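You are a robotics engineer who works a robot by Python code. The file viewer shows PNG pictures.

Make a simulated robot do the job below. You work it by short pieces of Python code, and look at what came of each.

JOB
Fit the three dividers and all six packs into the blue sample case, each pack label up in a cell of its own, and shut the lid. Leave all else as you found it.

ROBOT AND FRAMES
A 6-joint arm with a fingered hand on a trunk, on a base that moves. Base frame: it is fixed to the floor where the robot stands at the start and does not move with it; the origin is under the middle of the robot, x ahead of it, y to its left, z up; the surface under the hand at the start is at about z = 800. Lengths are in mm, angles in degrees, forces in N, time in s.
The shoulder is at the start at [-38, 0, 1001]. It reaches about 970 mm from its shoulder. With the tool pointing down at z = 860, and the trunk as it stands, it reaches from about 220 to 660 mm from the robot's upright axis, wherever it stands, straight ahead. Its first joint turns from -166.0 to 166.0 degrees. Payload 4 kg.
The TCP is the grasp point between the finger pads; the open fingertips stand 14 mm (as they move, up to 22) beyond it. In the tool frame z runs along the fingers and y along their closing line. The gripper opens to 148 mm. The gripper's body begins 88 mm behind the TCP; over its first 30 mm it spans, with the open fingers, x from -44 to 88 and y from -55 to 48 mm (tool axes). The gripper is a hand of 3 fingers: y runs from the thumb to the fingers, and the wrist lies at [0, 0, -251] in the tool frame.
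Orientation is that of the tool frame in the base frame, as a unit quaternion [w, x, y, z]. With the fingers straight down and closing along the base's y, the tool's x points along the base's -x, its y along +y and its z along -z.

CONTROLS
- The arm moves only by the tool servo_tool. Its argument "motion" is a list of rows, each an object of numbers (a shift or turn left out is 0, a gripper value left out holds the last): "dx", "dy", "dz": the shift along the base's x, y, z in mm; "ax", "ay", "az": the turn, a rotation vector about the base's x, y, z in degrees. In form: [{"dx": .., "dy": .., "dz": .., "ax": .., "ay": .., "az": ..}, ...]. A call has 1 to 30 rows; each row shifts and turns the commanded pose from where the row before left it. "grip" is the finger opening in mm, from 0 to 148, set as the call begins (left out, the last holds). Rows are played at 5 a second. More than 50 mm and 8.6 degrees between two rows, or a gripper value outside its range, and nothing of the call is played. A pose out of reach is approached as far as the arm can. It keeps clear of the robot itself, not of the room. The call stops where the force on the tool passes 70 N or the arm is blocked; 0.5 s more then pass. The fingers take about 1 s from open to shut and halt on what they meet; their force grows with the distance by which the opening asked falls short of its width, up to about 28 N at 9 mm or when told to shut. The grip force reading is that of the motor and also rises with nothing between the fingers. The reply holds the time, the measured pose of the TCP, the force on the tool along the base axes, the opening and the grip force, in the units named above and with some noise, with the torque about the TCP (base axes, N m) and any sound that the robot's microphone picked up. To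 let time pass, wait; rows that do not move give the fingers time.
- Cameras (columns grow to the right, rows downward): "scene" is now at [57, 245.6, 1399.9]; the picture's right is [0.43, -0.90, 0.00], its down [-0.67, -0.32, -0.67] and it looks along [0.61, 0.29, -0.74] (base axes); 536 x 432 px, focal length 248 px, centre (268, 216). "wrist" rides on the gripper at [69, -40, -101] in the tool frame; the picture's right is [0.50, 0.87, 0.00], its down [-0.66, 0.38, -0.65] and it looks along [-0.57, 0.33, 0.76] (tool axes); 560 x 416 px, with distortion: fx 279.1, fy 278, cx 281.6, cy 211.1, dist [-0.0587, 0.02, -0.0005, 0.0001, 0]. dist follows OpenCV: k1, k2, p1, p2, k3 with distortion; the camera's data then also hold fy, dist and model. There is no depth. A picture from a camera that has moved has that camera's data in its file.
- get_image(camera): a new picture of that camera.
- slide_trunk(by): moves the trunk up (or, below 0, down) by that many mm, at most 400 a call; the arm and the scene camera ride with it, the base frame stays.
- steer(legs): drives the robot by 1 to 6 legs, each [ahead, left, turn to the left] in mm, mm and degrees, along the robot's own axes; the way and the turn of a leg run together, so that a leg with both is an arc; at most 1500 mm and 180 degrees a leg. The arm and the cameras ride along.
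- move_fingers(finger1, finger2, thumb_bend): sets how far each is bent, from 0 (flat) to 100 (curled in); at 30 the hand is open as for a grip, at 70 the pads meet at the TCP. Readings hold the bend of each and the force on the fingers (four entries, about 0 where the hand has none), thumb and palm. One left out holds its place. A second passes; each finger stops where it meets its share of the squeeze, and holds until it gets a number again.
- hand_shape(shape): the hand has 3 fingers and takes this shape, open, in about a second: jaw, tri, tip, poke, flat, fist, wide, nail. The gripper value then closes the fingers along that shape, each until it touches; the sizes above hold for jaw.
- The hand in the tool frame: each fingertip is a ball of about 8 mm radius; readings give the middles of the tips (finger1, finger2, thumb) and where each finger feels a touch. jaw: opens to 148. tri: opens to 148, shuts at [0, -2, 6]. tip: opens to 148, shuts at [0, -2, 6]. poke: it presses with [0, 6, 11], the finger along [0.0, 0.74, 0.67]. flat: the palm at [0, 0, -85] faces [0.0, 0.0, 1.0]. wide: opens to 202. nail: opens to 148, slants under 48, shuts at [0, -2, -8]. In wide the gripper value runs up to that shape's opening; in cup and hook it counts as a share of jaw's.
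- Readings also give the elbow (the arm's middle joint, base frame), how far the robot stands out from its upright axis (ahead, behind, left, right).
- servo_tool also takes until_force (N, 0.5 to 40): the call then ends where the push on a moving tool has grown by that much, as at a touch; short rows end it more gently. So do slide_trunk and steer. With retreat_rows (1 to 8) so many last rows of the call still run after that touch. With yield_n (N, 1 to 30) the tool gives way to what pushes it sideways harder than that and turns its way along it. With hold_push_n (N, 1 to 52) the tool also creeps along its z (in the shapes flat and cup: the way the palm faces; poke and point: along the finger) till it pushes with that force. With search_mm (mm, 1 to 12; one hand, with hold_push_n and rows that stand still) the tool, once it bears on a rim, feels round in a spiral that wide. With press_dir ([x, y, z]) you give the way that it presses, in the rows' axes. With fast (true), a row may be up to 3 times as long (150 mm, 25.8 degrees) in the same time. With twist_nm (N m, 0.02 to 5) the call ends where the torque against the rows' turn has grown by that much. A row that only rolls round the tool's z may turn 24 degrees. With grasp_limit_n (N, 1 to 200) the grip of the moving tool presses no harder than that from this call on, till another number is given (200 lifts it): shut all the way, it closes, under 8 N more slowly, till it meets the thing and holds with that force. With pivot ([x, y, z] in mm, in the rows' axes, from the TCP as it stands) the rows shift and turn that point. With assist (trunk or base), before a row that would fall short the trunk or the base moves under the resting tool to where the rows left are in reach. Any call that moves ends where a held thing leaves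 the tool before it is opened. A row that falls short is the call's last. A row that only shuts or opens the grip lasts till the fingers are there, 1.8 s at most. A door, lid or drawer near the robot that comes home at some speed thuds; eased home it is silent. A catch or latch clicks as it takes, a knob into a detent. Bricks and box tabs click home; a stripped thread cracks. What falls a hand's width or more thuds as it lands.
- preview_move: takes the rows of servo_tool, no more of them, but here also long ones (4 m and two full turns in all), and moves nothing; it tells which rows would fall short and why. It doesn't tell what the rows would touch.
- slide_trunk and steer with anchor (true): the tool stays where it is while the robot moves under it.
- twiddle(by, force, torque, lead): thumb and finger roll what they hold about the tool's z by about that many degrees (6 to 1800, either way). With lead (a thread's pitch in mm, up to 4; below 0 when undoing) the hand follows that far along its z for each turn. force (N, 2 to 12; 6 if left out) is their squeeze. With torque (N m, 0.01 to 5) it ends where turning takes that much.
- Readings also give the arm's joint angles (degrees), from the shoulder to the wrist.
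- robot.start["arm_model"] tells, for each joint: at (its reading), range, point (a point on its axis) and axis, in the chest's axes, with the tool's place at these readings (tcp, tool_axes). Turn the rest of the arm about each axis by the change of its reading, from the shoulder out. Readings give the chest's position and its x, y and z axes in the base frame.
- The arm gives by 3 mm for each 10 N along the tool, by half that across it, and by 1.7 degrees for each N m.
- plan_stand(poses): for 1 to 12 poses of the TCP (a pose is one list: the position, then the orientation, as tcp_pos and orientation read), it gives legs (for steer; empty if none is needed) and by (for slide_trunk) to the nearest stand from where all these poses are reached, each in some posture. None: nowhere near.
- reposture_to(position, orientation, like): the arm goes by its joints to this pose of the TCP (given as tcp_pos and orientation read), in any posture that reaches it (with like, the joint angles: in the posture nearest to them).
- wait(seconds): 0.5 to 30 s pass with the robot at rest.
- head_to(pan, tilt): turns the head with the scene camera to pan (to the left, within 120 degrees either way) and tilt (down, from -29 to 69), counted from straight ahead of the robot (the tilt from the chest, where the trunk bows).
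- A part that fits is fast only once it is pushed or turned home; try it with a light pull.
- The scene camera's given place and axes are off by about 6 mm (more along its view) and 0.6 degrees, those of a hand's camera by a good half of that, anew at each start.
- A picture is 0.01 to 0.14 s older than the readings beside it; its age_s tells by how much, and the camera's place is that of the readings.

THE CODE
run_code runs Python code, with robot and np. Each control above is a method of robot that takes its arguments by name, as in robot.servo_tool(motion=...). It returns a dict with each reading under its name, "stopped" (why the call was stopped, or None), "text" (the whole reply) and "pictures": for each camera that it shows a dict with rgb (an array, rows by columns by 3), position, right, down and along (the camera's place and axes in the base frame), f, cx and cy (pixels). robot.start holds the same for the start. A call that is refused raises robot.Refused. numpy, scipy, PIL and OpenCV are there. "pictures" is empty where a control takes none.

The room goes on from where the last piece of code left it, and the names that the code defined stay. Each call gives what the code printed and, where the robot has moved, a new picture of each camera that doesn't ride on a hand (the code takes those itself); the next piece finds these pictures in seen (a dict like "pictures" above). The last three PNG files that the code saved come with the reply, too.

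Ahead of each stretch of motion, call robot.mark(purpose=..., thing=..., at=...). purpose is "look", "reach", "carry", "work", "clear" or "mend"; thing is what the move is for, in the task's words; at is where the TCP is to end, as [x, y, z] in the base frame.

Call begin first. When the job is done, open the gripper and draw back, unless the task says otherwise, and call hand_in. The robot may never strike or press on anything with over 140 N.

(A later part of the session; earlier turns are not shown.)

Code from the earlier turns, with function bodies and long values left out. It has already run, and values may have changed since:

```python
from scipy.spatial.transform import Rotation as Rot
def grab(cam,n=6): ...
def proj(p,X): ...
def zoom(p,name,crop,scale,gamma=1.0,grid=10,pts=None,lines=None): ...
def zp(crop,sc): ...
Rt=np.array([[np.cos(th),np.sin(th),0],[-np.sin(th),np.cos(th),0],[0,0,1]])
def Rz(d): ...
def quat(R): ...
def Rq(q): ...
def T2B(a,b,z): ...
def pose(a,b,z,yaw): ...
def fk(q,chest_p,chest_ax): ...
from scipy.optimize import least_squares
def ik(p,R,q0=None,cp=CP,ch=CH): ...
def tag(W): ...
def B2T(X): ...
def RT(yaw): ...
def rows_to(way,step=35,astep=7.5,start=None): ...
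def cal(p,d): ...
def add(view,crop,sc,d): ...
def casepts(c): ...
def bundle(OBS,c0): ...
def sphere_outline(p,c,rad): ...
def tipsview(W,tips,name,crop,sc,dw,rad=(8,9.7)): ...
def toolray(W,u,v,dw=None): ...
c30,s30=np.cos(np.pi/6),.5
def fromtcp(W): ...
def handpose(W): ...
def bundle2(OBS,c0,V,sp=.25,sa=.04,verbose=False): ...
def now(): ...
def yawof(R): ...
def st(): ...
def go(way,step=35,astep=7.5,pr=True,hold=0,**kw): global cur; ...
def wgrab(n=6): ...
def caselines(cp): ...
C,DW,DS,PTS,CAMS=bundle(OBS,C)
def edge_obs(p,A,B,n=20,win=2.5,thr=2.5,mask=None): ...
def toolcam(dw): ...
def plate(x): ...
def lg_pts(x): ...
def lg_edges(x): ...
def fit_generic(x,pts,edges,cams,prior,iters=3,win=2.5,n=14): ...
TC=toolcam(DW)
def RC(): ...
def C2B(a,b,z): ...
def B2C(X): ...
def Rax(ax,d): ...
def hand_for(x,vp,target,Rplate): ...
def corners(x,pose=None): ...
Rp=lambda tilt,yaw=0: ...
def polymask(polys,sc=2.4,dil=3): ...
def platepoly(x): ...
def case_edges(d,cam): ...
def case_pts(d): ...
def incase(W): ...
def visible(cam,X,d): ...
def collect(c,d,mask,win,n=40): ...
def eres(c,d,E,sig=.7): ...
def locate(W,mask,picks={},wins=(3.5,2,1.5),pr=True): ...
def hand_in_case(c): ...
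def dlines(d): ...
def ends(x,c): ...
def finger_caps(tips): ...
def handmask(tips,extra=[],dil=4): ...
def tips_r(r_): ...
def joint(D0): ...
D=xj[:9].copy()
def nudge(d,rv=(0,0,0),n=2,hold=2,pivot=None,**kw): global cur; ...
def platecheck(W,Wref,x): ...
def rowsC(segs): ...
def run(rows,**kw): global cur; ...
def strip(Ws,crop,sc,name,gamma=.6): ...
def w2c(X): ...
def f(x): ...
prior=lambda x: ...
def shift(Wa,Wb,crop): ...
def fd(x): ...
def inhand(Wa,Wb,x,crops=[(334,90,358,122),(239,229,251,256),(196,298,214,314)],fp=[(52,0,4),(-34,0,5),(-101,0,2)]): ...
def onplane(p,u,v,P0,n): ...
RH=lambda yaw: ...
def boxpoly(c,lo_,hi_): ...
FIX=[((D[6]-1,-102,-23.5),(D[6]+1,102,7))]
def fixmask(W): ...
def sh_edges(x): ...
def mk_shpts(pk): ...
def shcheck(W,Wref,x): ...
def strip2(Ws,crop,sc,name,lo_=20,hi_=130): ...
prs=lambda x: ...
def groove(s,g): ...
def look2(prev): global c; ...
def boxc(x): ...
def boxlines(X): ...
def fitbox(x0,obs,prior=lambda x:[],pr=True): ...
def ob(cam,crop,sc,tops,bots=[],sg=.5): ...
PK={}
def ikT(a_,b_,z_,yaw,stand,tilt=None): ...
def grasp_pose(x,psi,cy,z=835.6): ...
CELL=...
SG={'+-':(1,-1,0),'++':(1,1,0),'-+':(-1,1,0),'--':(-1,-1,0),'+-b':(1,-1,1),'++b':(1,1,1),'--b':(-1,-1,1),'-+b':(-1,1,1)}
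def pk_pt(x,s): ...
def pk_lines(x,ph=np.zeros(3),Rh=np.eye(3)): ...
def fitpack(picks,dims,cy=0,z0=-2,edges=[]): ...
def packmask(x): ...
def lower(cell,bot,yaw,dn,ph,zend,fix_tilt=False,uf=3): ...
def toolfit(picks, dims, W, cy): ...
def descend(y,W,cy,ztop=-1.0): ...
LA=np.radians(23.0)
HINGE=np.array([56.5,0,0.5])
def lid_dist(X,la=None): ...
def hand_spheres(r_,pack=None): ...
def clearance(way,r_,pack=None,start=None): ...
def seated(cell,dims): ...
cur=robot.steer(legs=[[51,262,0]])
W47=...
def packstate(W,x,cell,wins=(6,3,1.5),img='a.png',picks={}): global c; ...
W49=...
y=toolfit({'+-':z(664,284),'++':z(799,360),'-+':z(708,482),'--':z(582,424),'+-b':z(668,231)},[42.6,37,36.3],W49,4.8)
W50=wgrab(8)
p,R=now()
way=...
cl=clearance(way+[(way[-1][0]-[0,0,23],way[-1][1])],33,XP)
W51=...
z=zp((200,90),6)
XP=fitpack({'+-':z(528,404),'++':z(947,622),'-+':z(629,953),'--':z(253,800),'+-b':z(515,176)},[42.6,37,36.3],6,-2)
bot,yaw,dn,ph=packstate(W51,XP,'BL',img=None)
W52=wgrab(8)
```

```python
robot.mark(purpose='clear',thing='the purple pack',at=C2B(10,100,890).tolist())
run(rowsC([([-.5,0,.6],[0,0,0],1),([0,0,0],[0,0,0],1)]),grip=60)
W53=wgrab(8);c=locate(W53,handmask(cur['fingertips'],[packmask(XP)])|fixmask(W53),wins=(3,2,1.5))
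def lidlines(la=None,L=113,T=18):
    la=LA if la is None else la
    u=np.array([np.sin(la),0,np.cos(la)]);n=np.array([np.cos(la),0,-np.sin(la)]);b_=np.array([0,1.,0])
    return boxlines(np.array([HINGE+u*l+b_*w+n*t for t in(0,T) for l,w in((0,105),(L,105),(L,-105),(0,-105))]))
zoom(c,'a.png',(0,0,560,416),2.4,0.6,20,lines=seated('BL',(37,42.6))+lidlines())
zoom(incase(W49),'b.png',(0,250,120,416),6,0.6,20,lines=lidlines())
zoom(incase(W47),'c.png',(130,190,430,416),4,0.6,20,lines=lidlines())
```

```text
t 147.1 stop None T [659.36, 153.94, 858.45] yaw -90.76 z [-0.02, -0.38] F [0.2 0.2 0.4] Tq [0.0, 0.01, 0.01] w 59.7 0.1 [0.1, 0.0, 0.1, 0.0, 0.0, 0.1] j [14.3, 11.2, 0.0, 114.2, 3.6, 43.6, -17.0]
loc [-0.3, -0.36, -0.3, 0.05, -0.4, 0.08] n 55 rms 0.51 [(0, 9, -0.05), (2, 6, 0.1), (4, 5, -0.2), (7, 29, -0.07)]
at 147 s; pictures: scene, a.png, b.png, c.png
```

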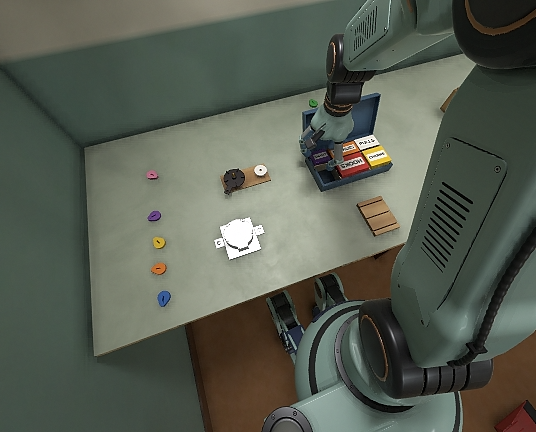

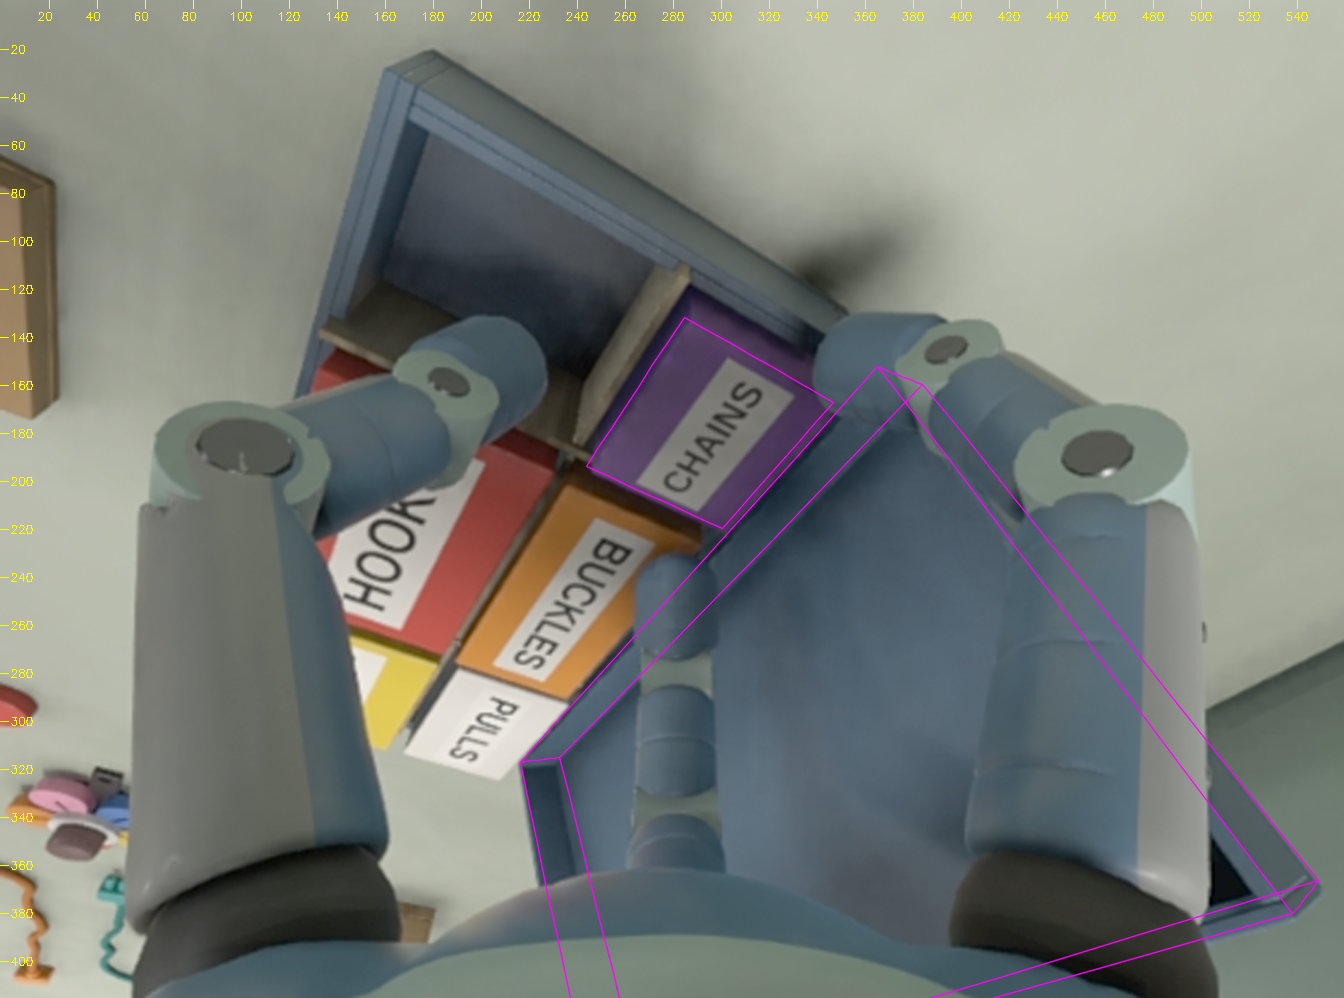

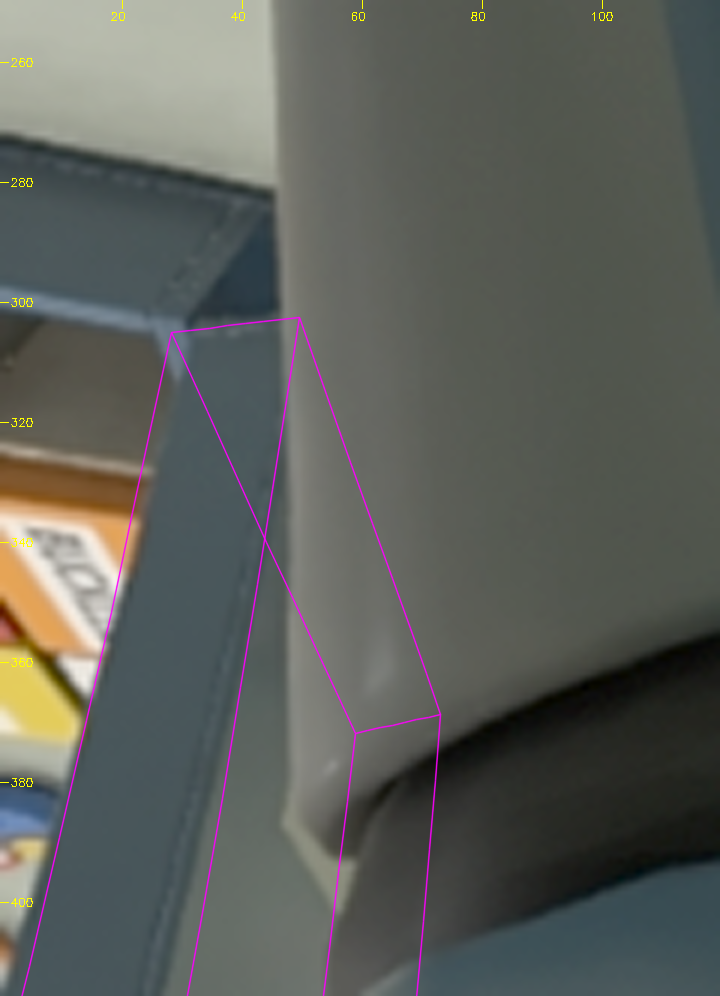

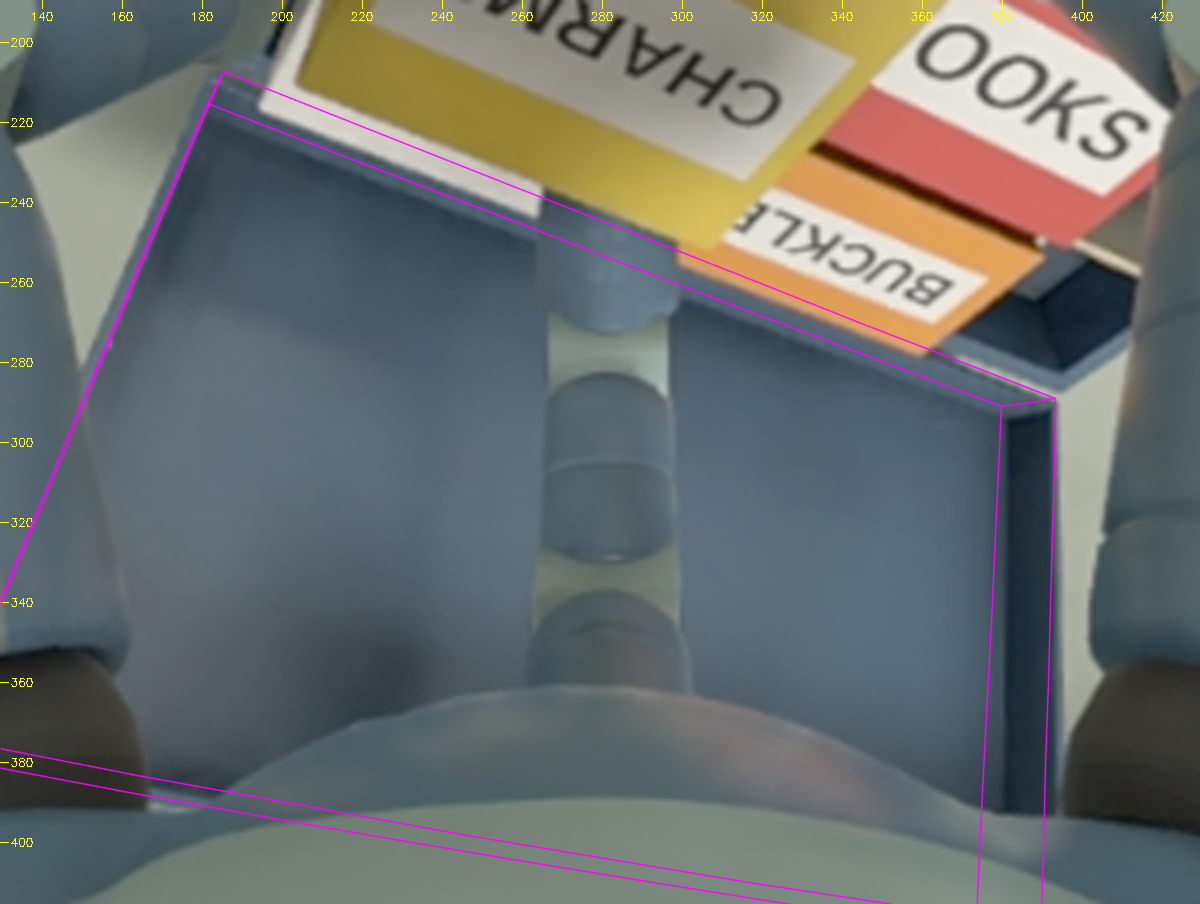

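```python
FIX.append(((10,54,-23),(48,99,13)))
LA=np.radians(22.5)
def lid_dist(X,la=None):
    la=LA if la is None else la
    u=np.array([np.sin(la),0,np.cos(la)]);n=np.array([np.cos(la),0,-np.sin(la)])
    d=X-HINGE;q=np.stack([d@u,d[...,1],d@n],-1)
    def bd(lo_,hi_): return np.linalg.norm(np.maximum(0,np.maximum(np.array(lo_)-q,q-np.array(hi_))),axis=-1)
    return np.min([bd([0,-105,14],[113,105,18]),bd([0,-105,0],[113,-102,18]),bd([0,102,0],[113,105,18]),bd([109,-105,0],[113,105,18]),bd([110,-20,5],[128,20,13])],0)
def hand_spheres(r_,pack=None):
    S=[]
    for A_,ra,B_,rb in finger_caps(tips_r(r_)):
        for s in np.linspace(0,1,5): S.append([*(A_+(B_-A_)*s),ra+(rb-ra)*s+1.5])
    for e in((c30,.5),(-c30,.5),(0,-1)): S+=[[36*e[0],36*e[1],-100,20],[30*e[0],30*e[1],-120,22]]
    S+=[[0,0,-120,40],[0,0,-160,42],[0,0,-200,45],[0,0,-251,55],[69,-40,-108,22],[50,-29,-112,18]]
    if pack is not None: S+=[[*pk_pt(pack,(a_,b_,c_)),1] for a_ in(-1,0,1) for b_ in(-1,0,1) for c_ in(0,1)]
    return np.array(S)
def clearance(way,r_,pack=None,start=None):
    p,R=now() if start is None else start;S=hand_spheres(r_,pack);out=[];ow=[]
    for w in way:
        rv=Rot.from_matrix(w[1]@R.T).as_rotvec();m=1e9;mw=1e9
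        for s in np.linspace(0,1,15):
            Rs=Rot.from_rotvec(rv*s).as_matrix()@R;X=p+(w[0]-p)*s+S[:,:3]@Rs.T
            XT=X@Rt.T;mw=min(mw,(949+.037*XT[:,1]-XT[:,0]-S[:,3]).min())
            X=(X-C2B(0,0,C[5]))@RC();m=min(m,(lid_dist(X)-S[:,3]).min())
        out.append(round(float(m),1));ow.append(round(float(mw),1));p,R=w[0],w[1]
    print('wall',ow);return out
g=PK['green'];TILT=10
R0=RT(g[2]-180);RG=R0@Rax('y',-TILT)
PG=T2B(g[0],g[1],830.9)+R0[:,0]*0.95
print(B2T(PG))
p,R=now()
wayG=[(p+T2B(-3,0,14),R,14),(p+T2B(-8,30,34),RT(-96),30),(T2B(690,270,893),RT(-128),42),(T2B(790,268,890),RT(-160)@Rax('y',-4),42),(T2B(822,170,882),RT(-188)@Rax('y',-8),42),(PG+T2B(9,0,40),RG,35)]
print(clearance(wayG+[(PG+T2B(2,0,26),RG),(PG,RG)],41.5))
rows=rows_to(wayG,astep=8.3,start=now());print(len(rows));print(robot.preview_move(motion=rows)['text'])
```

```text
[811.3  60.4 830.9]
wall [240.3, 243.3, 198.7, 91.1, 24.2, 14.1, 14.1, 21.1]
[11.9, 19.8, 28.0, 21.9, -0.9, 5.7, 3.5, 3.5]
20
every row is in reach
fingertips at the last pose, as now bent (base frame): [[752.0, 384.0, 858.0], [687.0, 378.0, 869.0], [714.0, 438.0, 864.0]]
at 147 s; pictures: scene
```

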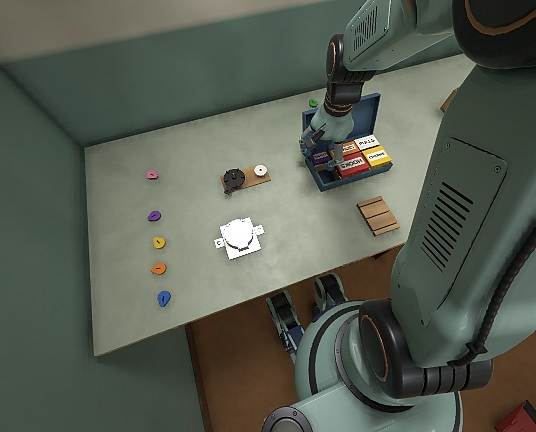

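```python
for TILT in(12,14):
    RG=R0@Rax('y',-TILT);s_,c_=np.sin(np.radians(TILT)),np.cos(np.radians(TILT))
    PG=T2B(g[0],g[1],835.6-(5.5-(5.5*c_-26.5*s_)))+R0[:,0]*5.5*s_
    wayG=[(p+T2B(-3,0,14),R,14),(p+T2B(-8,30,34),RT(-96),30),(T2B(690,270,893),RT(-128),42),(T2B(795,272,888),RT(-160)@Rax('y',-5),42),(T2B(826,195,878),RT(-186)@Rax('y',-TILT+1),42),(PG+T2B(7,0,36),RG,35)]
    print(TILT,B2T(PG),clearance(wayG+[(PG+T2B(2,0,24),RG),(PG,RG)],40))
```

```text
wall [240.3, 243.3, 199.2, 84.7, 17.3, 12.9, 12.9, 17.9]
12 [811.5  60.3 830. ] [12.2, 20.2, 28.3, 24.0, 8.1, 6.8, 6.5, 6.5]
wall [240.3, 243.3, 199.2, 84.7, 14.1, 9.7, 9.7, 14.7]
14 [811.7  60.3 829. ] [12.2, 20.2, 28.3, 24.0, 9.4, 8.7, 8.2, 8.2]
at 147 s; pictures: none, as the robot has not moved
```

```python
TILT=13
RG=R0@Rax('y',-TILT);s_,c_=np.sin(np.radians(TILT)),np.cos(np.radians(TILT))
PG=T2B(g[0],g[1],835.6-(5.5-(5.5*c_-26.5*s_)))+R0[:,0]*5.5*s_
wayG=[(p+T2B(-3,0,14),R,14),(p+T2B(-8,30,34),RT(-96),30),(T2B(690,270,893),RT(-128),42),(T2B(795,272,888),RT(-160)@Rax('y',-5),42),(T2B(826,195,878),RT(-186)@Rax('y',-TILT+1),36),(PG+T2B(7,0,36),RG,25)]
robot.mark(purpose='reach',thing='the green pack',at=PG.tolist())
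go(wayG,astep=8.3,grip=64,hold=2)
W54=wgrab(8)
zoom(cal(W54,DW),'a.png',(0,0,560,416),2.4,0.7,20,lines=boxlines(boxc(PK['green']))+[[C2B(*(np.array(v)+[0,0,C[5]])) for v in L_] for L_ in lidlines()])
S10=grab('scene',8);zoom(S10,'b.png',(250,20,420,200),6,0.8,20);print(cur['fingertips'])
```

```text
t 152.1 stop None T [819.31, 58.55, 864.7] yaw 160.49 z [-12.08, 4.42] F [-1.1 -0.2 -0.2] Tq [0.03, 0.03, 0.0] w 63.2 0.0 [0.0, 0.0, 0.0, 0.0, 0.1, 0.1] j [19.3, 47.1, 0.0, 48.3, 3.6, 86.9, 88.4]
{'mean force': [-0.08, -0.37, -0.31]}
[[34.7, 20.3, 6.4], [-34.7, 19.9, 6.0], [-0.5, -40.4, 6.1]]
at 152 s; pictures: scene, a.png, b.png
```

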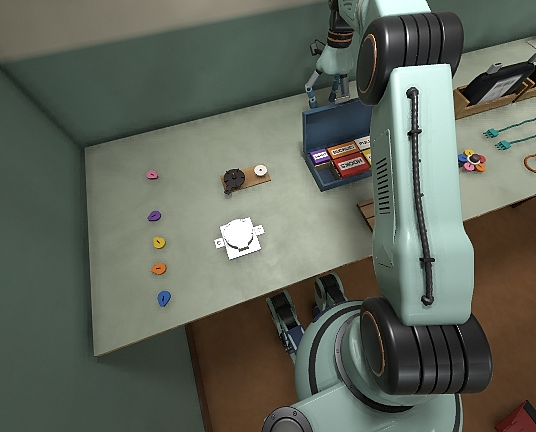

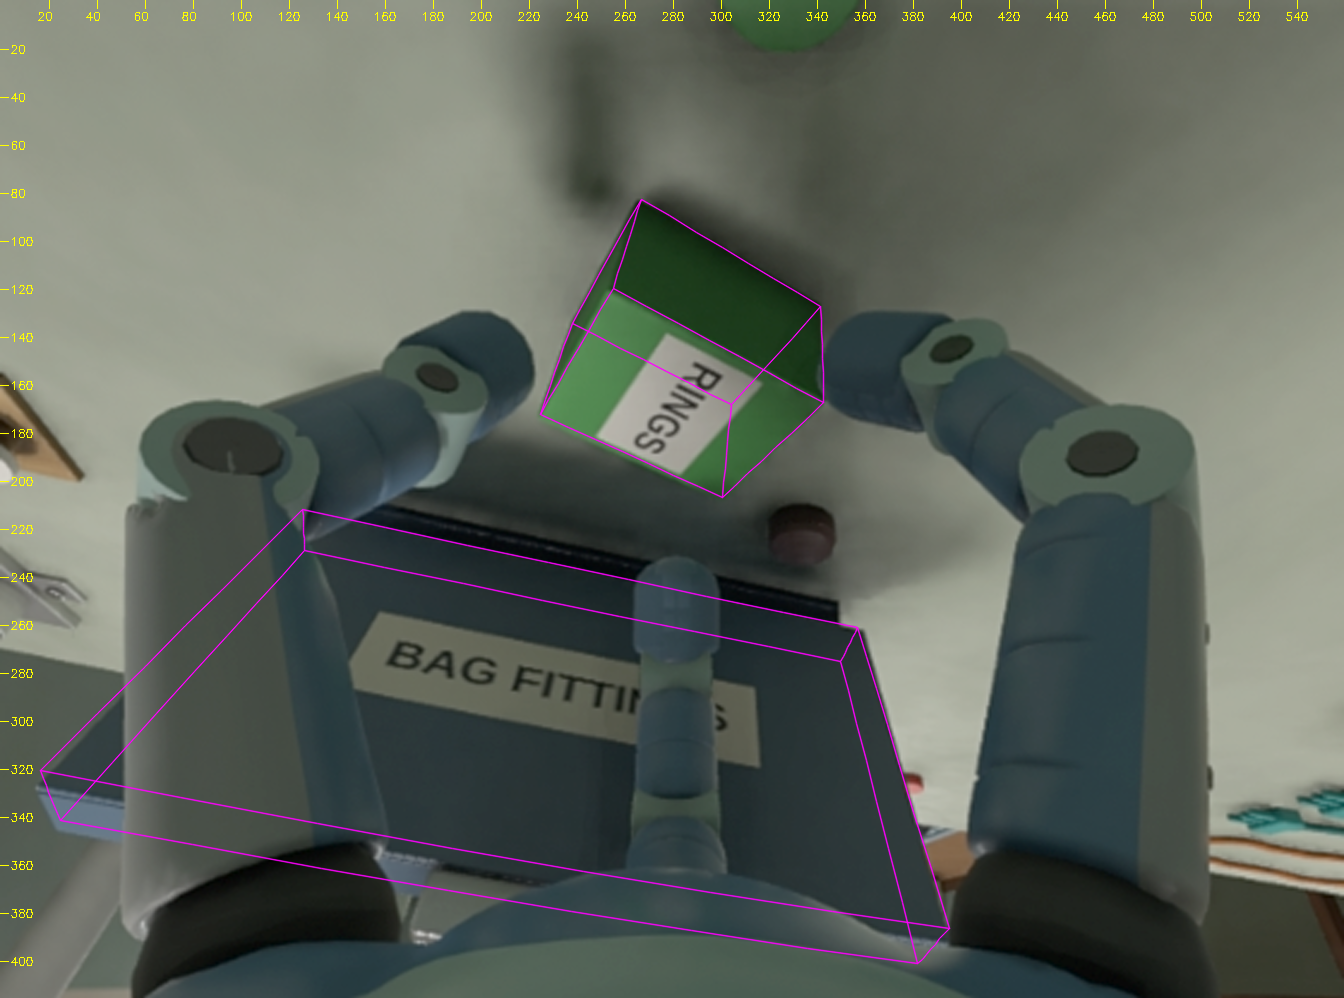

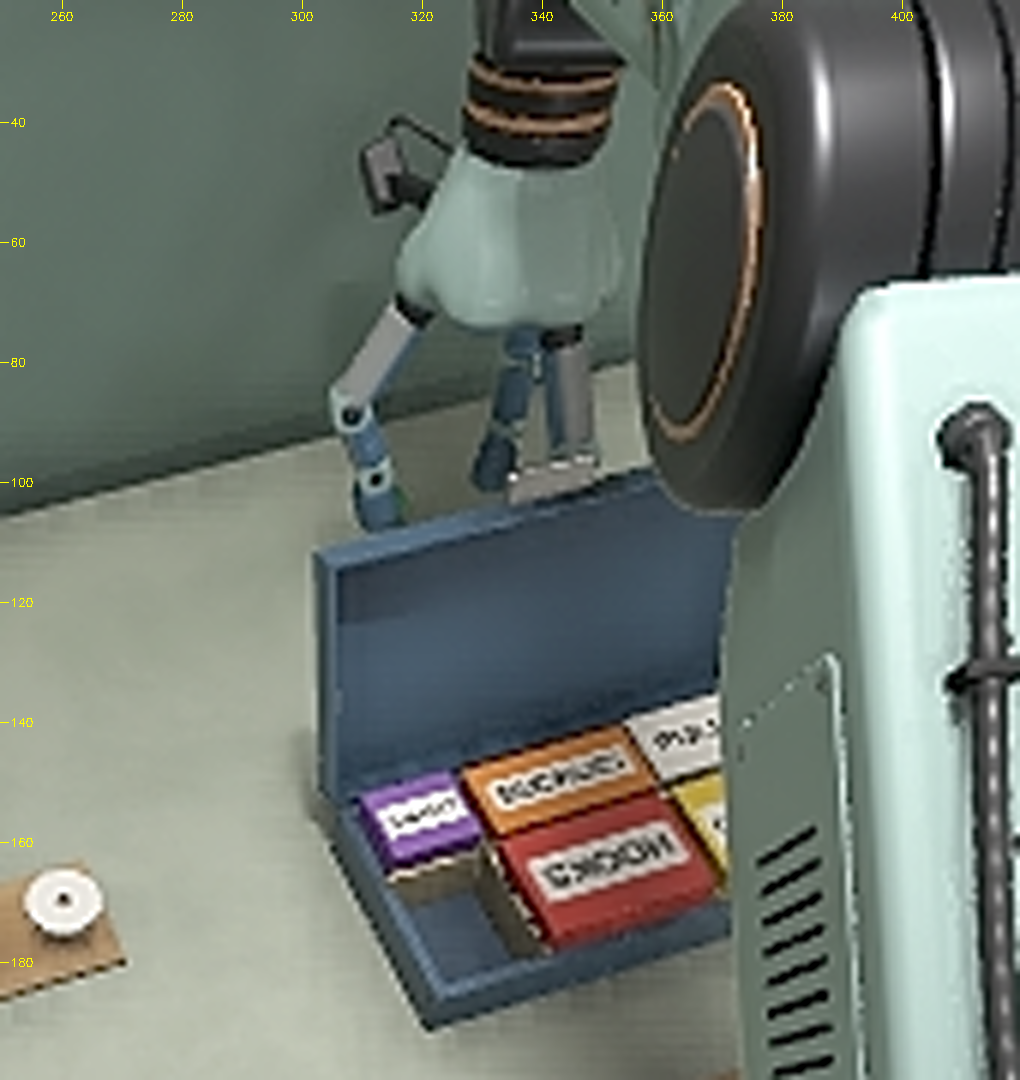

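```python
st()
print(B2T(PG), RG, LA, HINGE, C)
```

```text
t 152.1 stop None T [819.31, 58.55, 864.7] yaw 160.49 z [-12.08, 4.42] F [-1.1 -0.2 -0.2] Tq [0.03, 0.03, 0.0] w 63.2 0.0 [0.0, 0.0, 0.0, 0.0, 0.1, 0.1] j [19.3, 47.1, 0.0, 48.3, 3.6, 86.9, 88.4]
{'mean force': [-0.08, -0.37, -0.31]}
[811.6  60.3 829.5] [[ 1.   0.1 -0.2]
 [ 0.1 -1.  -0. ]
 [-0.2  0.  -1. ]] 0.39269908169872414 [56.5  0.   0.5] [632.7  79.8  -2.   54.6 104.7 826.9 804.8 798.9   5.7   8.   52.1 -34.1]
at 152 s; pictures: none, as the robot has not moved
```

```python
robot.mark(purpose='reach',thing='green pack',at=PG.tolist())
go([(PG+T2B(2,0,24),RG,15),(PG+T2B(0,0,1),RG,8)],hold=1,until_force=5)
W55=wgrab(4)
zoom(cal(W55,DW),'a.png',(0,0,560,416),2.4,0.7,20)
print(cur['fingertips'])
```

```text
t 153.9 stop None T [811.68, 59.68, 830.44] yaw 160.56 z [-12.06, 4.4] F [ 0.3 -0.7  0.4] Tq [0.01, 0.04, 0.02] w 63.2 0.0 [0.0, 0.1, 0.0, 0.0, 0.1, 0.1] j [19.1, 47.1, 0.0, 53.9, 3.6, 81.2, 88.2]
[[34.7, 20.3, 6.4], [-34.7, 19.9, 6.0], [-0.5, -40.4, 6.1]]
at 154 s; pictures: scene, a.png
```

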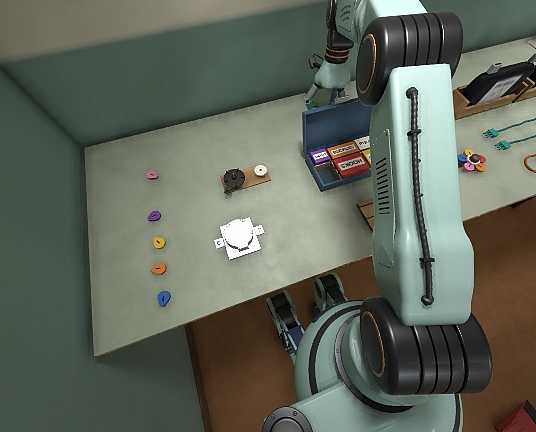

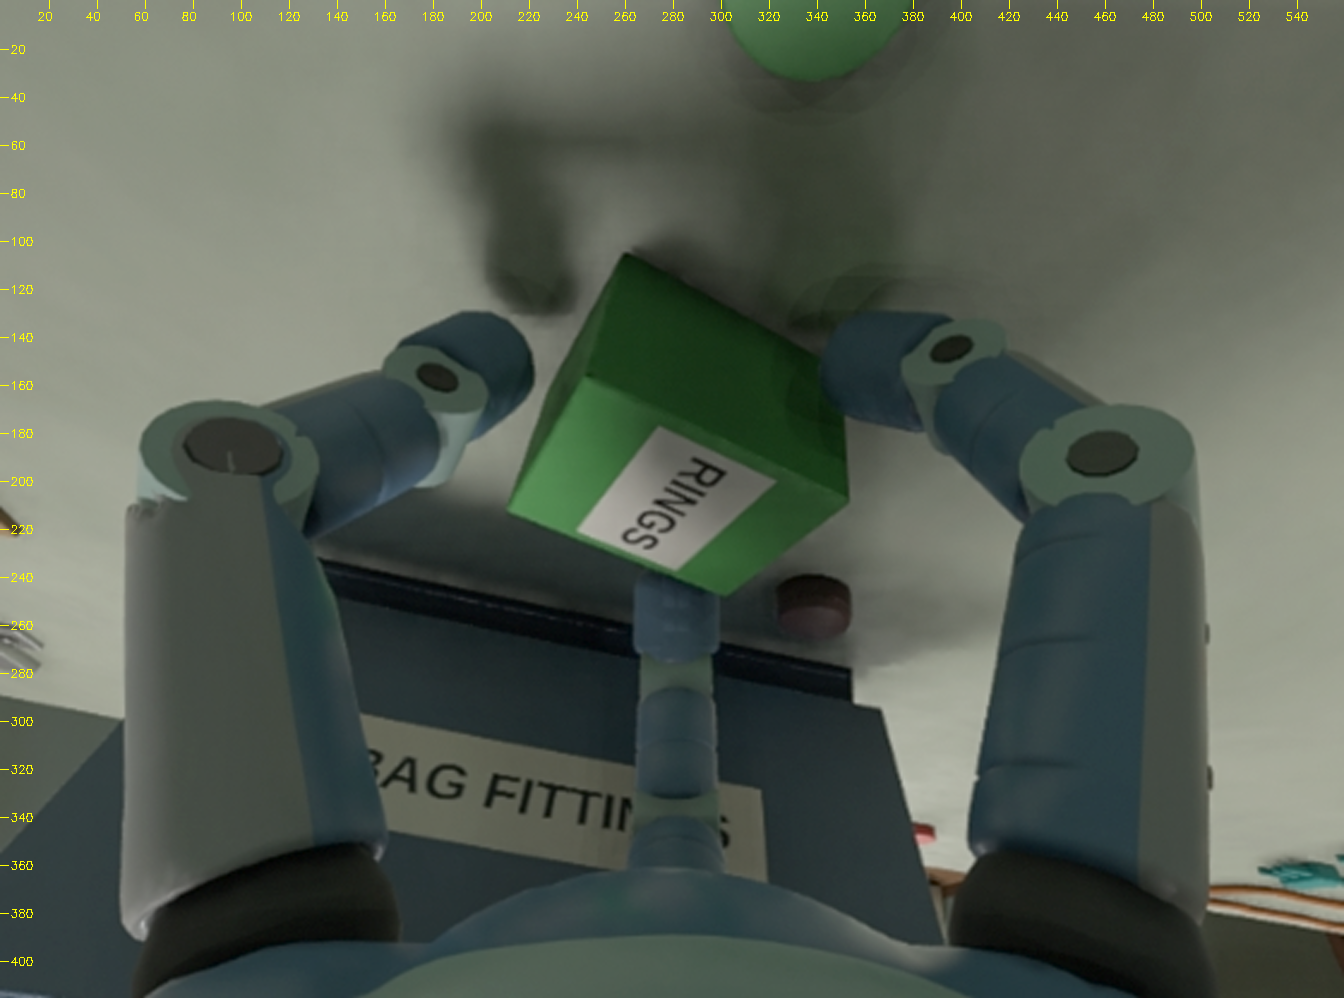

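```python
def fitpack2(picks,dims,cy=0,z0=-6,tilt0=(0,0),ts=4,edges=[]):
    x=np.r_[0,cy,z0,tilt0[0],tilt0[1],0,dims]
    def f(x):
        r=list(np.ravel([(proj(TC,pk_pt(x,SG[k]))[0]-uv)/.4 for k,uv in picks.items()]))
        for k1,k2,uv in edges:
            q=proj(TC,np.linspace(pk_pt(x,SG[k1]),pk_pt(x,SG[k2]),60));i=min(np.argmin(np.linalg.norm(q-uv,axis=1)),58);t=q[i+1]-q[i];t/=np.linalg.norm(t)
            r.append(((q[i]-uv)@[-t[1],t[0]])/.4)
        return np.r_[r,(x[6:]-dims)/.3,(x[3:5]-np.array(tilt0))/ts,(x[2]-z0)/3]
    s=least_squares(f,x);sd=np.sqrt(np.diag(np.linalg.inv(s.jac.T@s.jac)))
    print('pack',np.round(s.x,2).tolist(),'sd',np.round(sd[:6],2).tolist(),'rms %.2f'%np.sqrt((s.fun**2).mean()));return s.x
u24=lambda x,y:np.array([(x+.5)/2.4-.5,(y+.5)/2.4-.5])
DG=np.array([42.4,52.6,36.3])
XG0=fitpack2({'+-':u24(585,377),'++':u24(849,497),'-+':u24(725,595),'--':u24(507,510),'+-b':u24(625,253)},DG,tilt0=(0,13),ts=1)
Q=Rot.from_rotvec(np.radians(XG0[3:6])).as_matrix()
for r_ in (40,34,30,28):
    print(r_,np.round((np.array(tips_r(r_))-XG0[:3])@Q,1).tolist())
```

```text
pack [-2.87, -0.16, -4.61, -0.16, 12.63, -1.15, 42.72, 52.28, 36.34] sd [0.34, 0.2, 0.48, 0.29, 0.33, 0.24] rms 1.01
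40 [[33.9, 20.8, 18.6], [-33.7, 19.5, 3.4], [1.3, -39.8, 11.0]]
34 [[28.9, 17.7, 17.4], [-28.6, 16.6, 4.6], [1.2, -33.8, 11.0]]
30 [[25.5, 15.7, 16.7], [-25.2, 14.7, 5.3], [1.1, -29.8, 11.0]]
28 [[23.8, 14.6, 16.3], [-23.5, 13.7, 5.7], [1.0, -27.8, 11.0]]
at 154 s; pictures: none, as the robot has not moved
```

```python
run([{},{}],grip=0,grasp_limit_n=12)
print(cur['fingertips']); print(cur['text'][-900:])
W56=wgrab(4)
zoom(cal(W56,DW),'a.png',(0,0,560,416),2.4,0.7,20)
```

```text
t 155.3 stop None T [811.65, 59.59, 830.22] yaw 160.56 z [-12.05, 4.4] F [-0.7  0.6 -1.1] Tq [0.02, 0.0, 0.01] w 49.8 11.6 [8.1, 8.4, 0.0, 0.0, 9.6, 0.0] j [19.1, 47.1, 0.0, 53.9, 3.6, 81.2, 88.2]
{'mean force': [-0.22, -0.01, -0.1], 'touch': [[22.8, 16.3, 6.1], [-22.1, 15.7, 4.2], [-0.7, -25.4, 5.8]]}
[[28.3, 16.0, 4.7], [-27.7, 15.7, 5.9], [-0.3, -31.1, 5.1]]
time: 155.3
tcp_pos: [711.1, 397.6, 830.6]
orientation: [0.005, 0.993, 0.048, -0.112]
ft_force: [-0.9, 0.2, -1.1]
mean force: [-0.22, -0.01, -0.1]
torque: [0.02, 0.01, 0.01]
gripper_width: 49.8
gripper_force: 11.6
shape: jaw
bend: [57.0, 58.0, 57.0]
finger forces: [8.1, 8.4, 0.0, 0.0, 9.6, 0.0]
fingertips: [[28.3, 16.0, 4.7], [-27.7, 15.7, 5.9], [-0.3, -31.1, 5.1]]
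touch: [[22.8, 16.3, 6.1], [-22.1, 15.7, 4.2], [-0.7, -25.4, 5.8]]
joint angles: [19.1, 47.1, 0.0, 53.9, 3.6, 81.2, 88.2]
elbow: [432.0, 378.2, 1167.5]
joints allow a turn about the tool's z of: [80.0, -260.0]
trunk travel left (down, up): [-150.0, 167.0]
robot x, y, heading: [131.9, 353.6, 24.0]
stands out: [675.0, 316.0, 348.0, 264.0]
chest position: [70.4, 326.1, 1006.3]
chest axes: [[0.8968, 0.3966, -0.1961], [-0.4045, 0.9146, 0.0], [0.1793, 0.0793, 0.9806]]
head pan, tilt: [-19.9, 64.0]
at 155 s; pictures: scene, a.png
```

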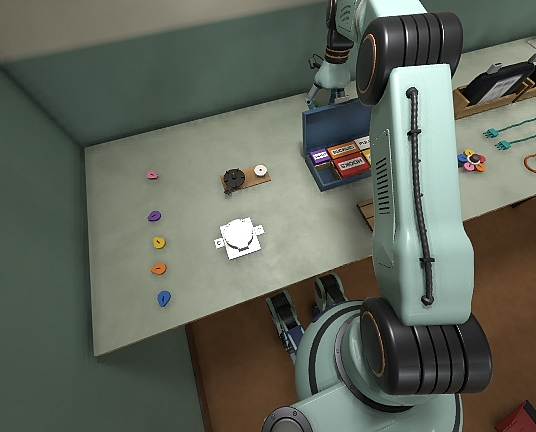

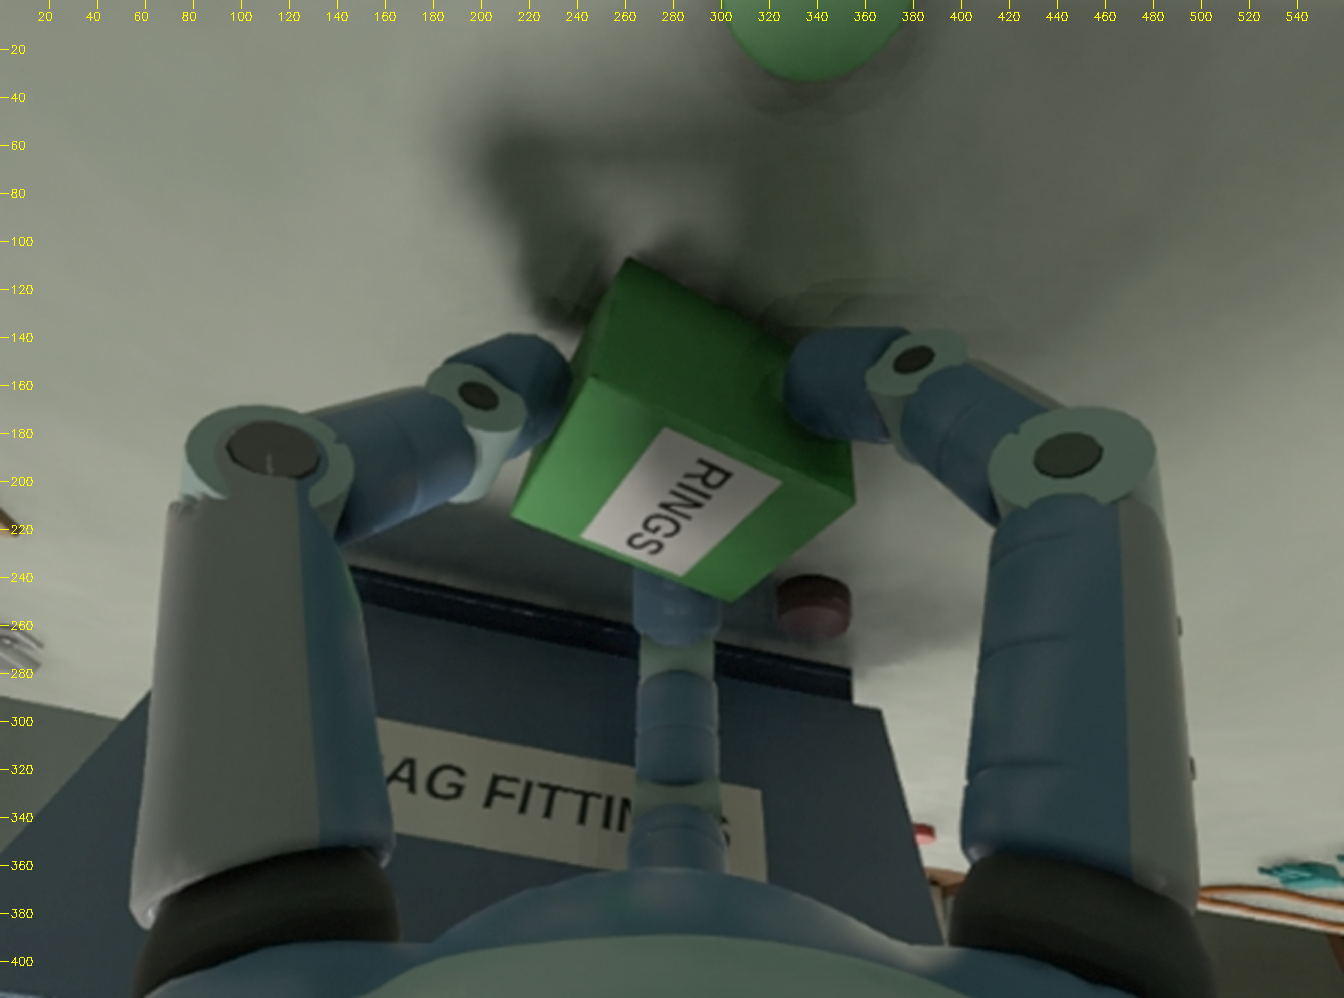

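```python
XG=fitpack2({'+-':u24(590,377),'++':u24(856,501),'-+':u24(731,601),'--':u24(511,515),'+-b':u24(628,257)},DG,tilt0=(0,13),ts=1)
RF=RH(-90)@Rax('y',-12.8)
Q=RC().T@RF@Rot.from_rotvec(np.radians(XG[3:6])).as_matrix();print(np.round(Q,3))
botoff=RF@pk_pt(XG,(0,0,1))
PF=C2B(*CELL['FL'],C[5]+12.7+8)-botoff
print('PF',B2T(PF),B2C(PF))
p,R=now()
Ry=lambda yaw,l=13:RT(yaw)@Rax('y',-l)
way=[(p+T2B(1,0,16),RG,8),(p+T2B(4,2,70),RG,30),(T2B(812,75,965),Ry(166),35),(T2B(785,100,1000),Ry(182),35),(T2B(715,130,1000),Ry(215),40),(T2B(640,152,965),Ry(252),40),(PF+[0,0,35],RF,30),(PF,RF,18)]
print(clearance(way,33,XG))
way2=[(p+T2B(1,0,16),RG,8),(p+T2B(7,0,40),RG,30),(T2B(826,195,880),Ry(160.4),35),(T2B(795,272,895),Ry(175),35),(T2B(690,270,897),Ry(215),40),(T2B(620,200,897),Ry(255),40),(PF+[0,0,10],RF,30),(PF,RF,18)]
print(clearance(way2,33,XG))
rows=rows_to(way,start=now());print(len(rows),len(rows_to(way2,start=now())))
print(robot.preview_move(motion=rows)['text'])
```

```text
pack [-2.23, 0.63, -5.94, -0.71, 11.57, -1.43, 42.64, 52.43, 36.26] sd [0.34, 0.21, 0.47, 0.29, 0.33, 0.24] rms 0.66
[[-0.  1.  0.]
 [ 1.  0. -0.]
 [-0.  0. -1.]]
PF [613.3 158.3 877.6] [-22.1  77.8 877.6]
wall [17.2, 14.2, 14.2, 19.9, 56.3, 138.8, 244.2, 286.7]
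[12.1, 5.0, 10.0, 25.9, 25.6, 27.5, 61.5, 54.8]
wall [17.2, 11.2, 8.8, 8.8, 48.6, 168.9, 268.8, 286.7]
[12.1, 9.3, 9.6, 12.1, 44.4, 43.6, 56.9, 54.8]
25 26
every row is in reach
fingertips at the last pose, as now bent (base frame): [[493.0, 432.0, 867.0], [514.0, 383.0, 879.0], [460.0, 389.0, 873.0]]
at 155 s; pictures: scene
```

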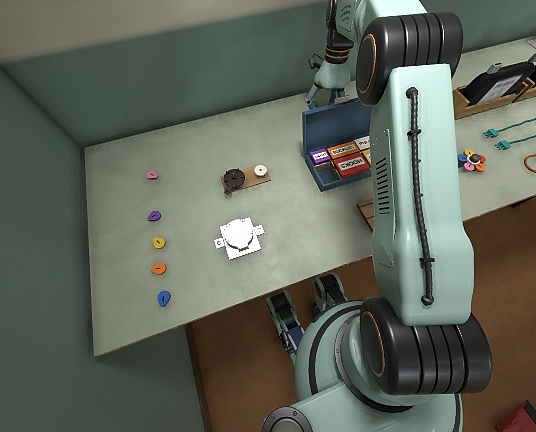

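```python
way=[(p+T2B(2,0,16),RG,8),(p+T2B(13,2,55),Ry(160.5,10.5),25),(T2B(832,72,960),Ry(164,8),38),(T2B(795,98,1003),Ry(182,9),38),(T2B(715,130,1005),Ry(215,11),42),(T2B(640,152,968),Ry(252),44),(PF+[0,0,35],RF,32),(PF,RF,18)]
print(clearance(way,33,XG))
rows=rows_to(way,start=now());print(len(rows))
print(robot.preview_move(motion=rows)['text'])
```

```text
wall [16.2, 9.1, 7.1, 7.1, 53.6, 145.6, 244.2, 286.7]
[13.1, 10.0, 13.3, 37.2, 29.0, 31.7, 62.0, 54.8]
25
every row is in reach
fingertips at the last pose, as now bent (base frame): [[493.0, 432.0, 866.0], [514.0, 383.0, 879.0], [460.0, 389.0, 872.0]]
at 155 s; pictures: scene
```

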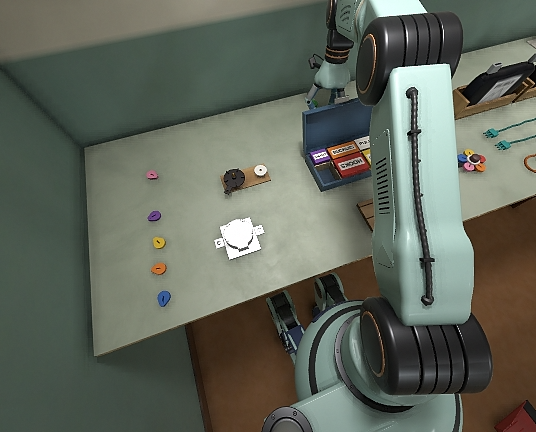

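```python
import io,contextlib
def clr(way):
    b=io.StringIO()
    with contextlib.redirect_stdout(b): o=clearance(way,33,XG,start=(p,R))
    w=eval(b.getvalue()[5:]);return o,w
best=[]
for d2 in (8,10,12):
  for l2 in (8,10,12):
    for a3 in (820,825,830):
      for l3 in (4,7):
        for y3 in (160.5,166,172):
          w_=[(p+T2B(2,0,16),RG,8),(p+T2B(d2,2,55),Ry(160.5,l2),25),(T2B(a3,72,960),Ry(y3,l3),38),(T2B(795,98,1003),Ry(184,7),38)]
          o,w=clr(w_);best.append((min(min(o),min(w)),d2,l2,a3,l3,y3,o,w))
best.sort(reverse=True)
for b in best[:6]: print(b)
```

```text
(9.3, 12, 10, 830, 7, 172, [13.1, 9.3, 12.0, 37.4], [16.2, 10.9, 10.9, 14.3])
(9.3, 12, 10, 830, 7, 166, [13.1, 9.3, 11.8, 37.3], [16.2, 10.9, 10.9, 11.5])
(9.3, 12, 10, 830, 7, 160.5, [13.1, 9.3, 11.7, 37.3], [16.2, 10.9, 9.7, 9.7])
(9.3, 12, 10, 830, 4, 172, [13.1, 9.3, 11.9, 37.5], [16.2, 10.9, 10.9, 19.5])
(9.3, 12, 10, 830, 4, 166, [13.1, 9.3, 11.7, 37.4], [16.2, 10.9, 10.9, 16.6])
(9.3, 12, 10, 830, 4, 160.5, [13.1, 9.3, 11.5, 37.4], [16.2, 10.9, 10.9, 14.8])
at 155 s; pictures: none, as the robot has not moved
```

```python
way=[(p+T2B(2,0,16),RG,8),(p+T2B(12,2,55),Ry(160.5,10),22),(T2B(829,72,960),Ry(170,6.5),36),(T2B(795,98,1003),Ry(186,7.5),38),(T2B(715,130,1005),Ry(216,10),44),(T2B(640,152,968),Ry(252,12.5),44),(PF+[0,0,35],RF,32),(PF,RF,18)]
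print(clearance(way,33,XG))
robot.mark(purpose='carry',thing='green pack',at=(PF-[0,0,26]).tolist())
go(way,astep=8,hold=1)
W57=wgrab(6)
zoom(cal(W57,DW),'b.png',(0,0,560,416),2.4,0.7,20)
print(cur['fingertips'])
```

```text
wall [16.2, 10.9, 10.9, 15.1, 59.5, 149.5, 244.7, 286.7]
[13.1, 9.3, 11.9, 37.3, 28.6, 31.9, 61.9, 54.8]
t 160.7 stop None T [611.4, 158.77, 878.39] yaw -92.27 z [-0.26, -12.76] F [ 0.7  0.  -1.1] Tq [-0.02, -0.0, 0.03] w 49.8 11.8 [8.6, 8.5, 0.0, 0.1, 8.8, 0.0] j [7.0, 2.9, 0.0, 124.3, -17.3, 41.4, 7.3]
{'touch': [[23.2, 16.9, 5.8], [-22.1, 16.2, 4.2], [-0.2, -24.5, 5.0]]}
[[28.3, 16.0, 4.7], [-27.7, 15.7, 5.9], [-0.3, -31.1, 5.1]]
at 161 s; pictures: scene, b.png
```

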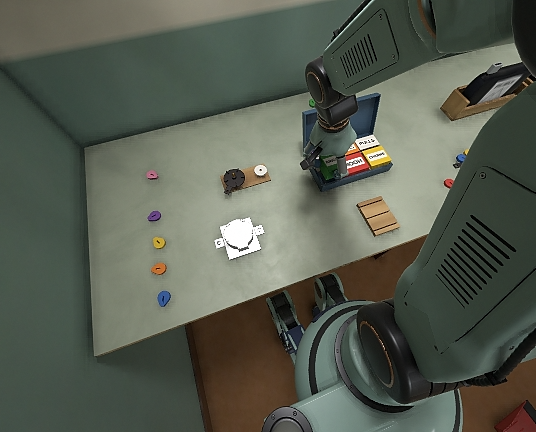

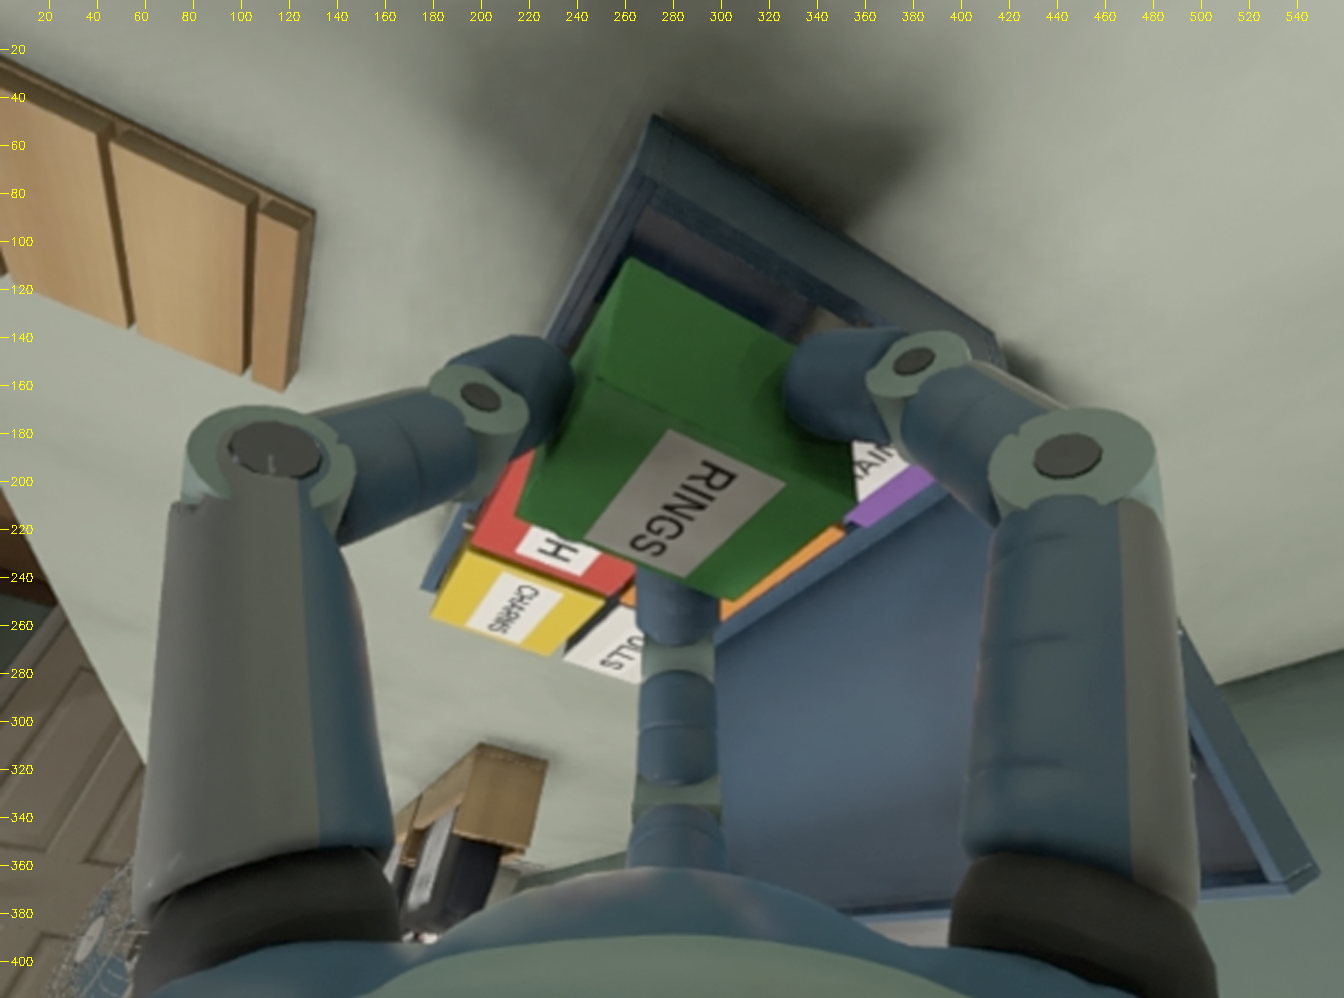

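```python
zoom(cal(W57,DW),'b.png',(190,30,400,280),5,0.55,10)
XG=fitpack2({'+-':u24(594,379),'++':u24(859,503),'-+':u24(735,602),'--':u24(516,517),'+-b':u24(629,257)},DG,tilt0=(0,12),ts=2)
bot,yaw,dn,ph=packstate(W57,XG,'FL',img='a.png')
print(D, list(case_pts(D).keys()))
```

```text
pack [-1.99, 1.31, -6.19, -0.53, 11.56, -1.66, 42.5, 52.43, 36.44] sd [0.34, 0.21, 0.47, 0.3, 0.34, 0.24] rms 0.46
loc [0.19, -1.4, -0.25, 0.03, 0.16, -0.05] n 36 rms 0.36 [(0, 13, 0.02), (7, 17, 0.01)]
bottom centre [-22.5, 78.04, 20.47] err [-1.35, 1.89] yaw 1.58 down [0.63, -1.23] hand [-24.2  79.4  50.4]
[ 55.  105.    5.8   5.8  23.   27.5   7.9  52.  -34.1] ['FLo', 'FLb', 'FLi', 'FLf', 'nFL', 'fFL', 'FRo', 'FRb', 'FRi', 'FRf', 'nFR', 'fFR', 'BLo', 'BLb', 'BLi', 'BLf', 'nBL', 'fBL', 'BRo', 'BRb', 'BRi', 'BRf', 'nBR', 'fBR', 'nL', 'fL', 'nR', 'fR']
at 161 s; pictures: b.png, a.png
```

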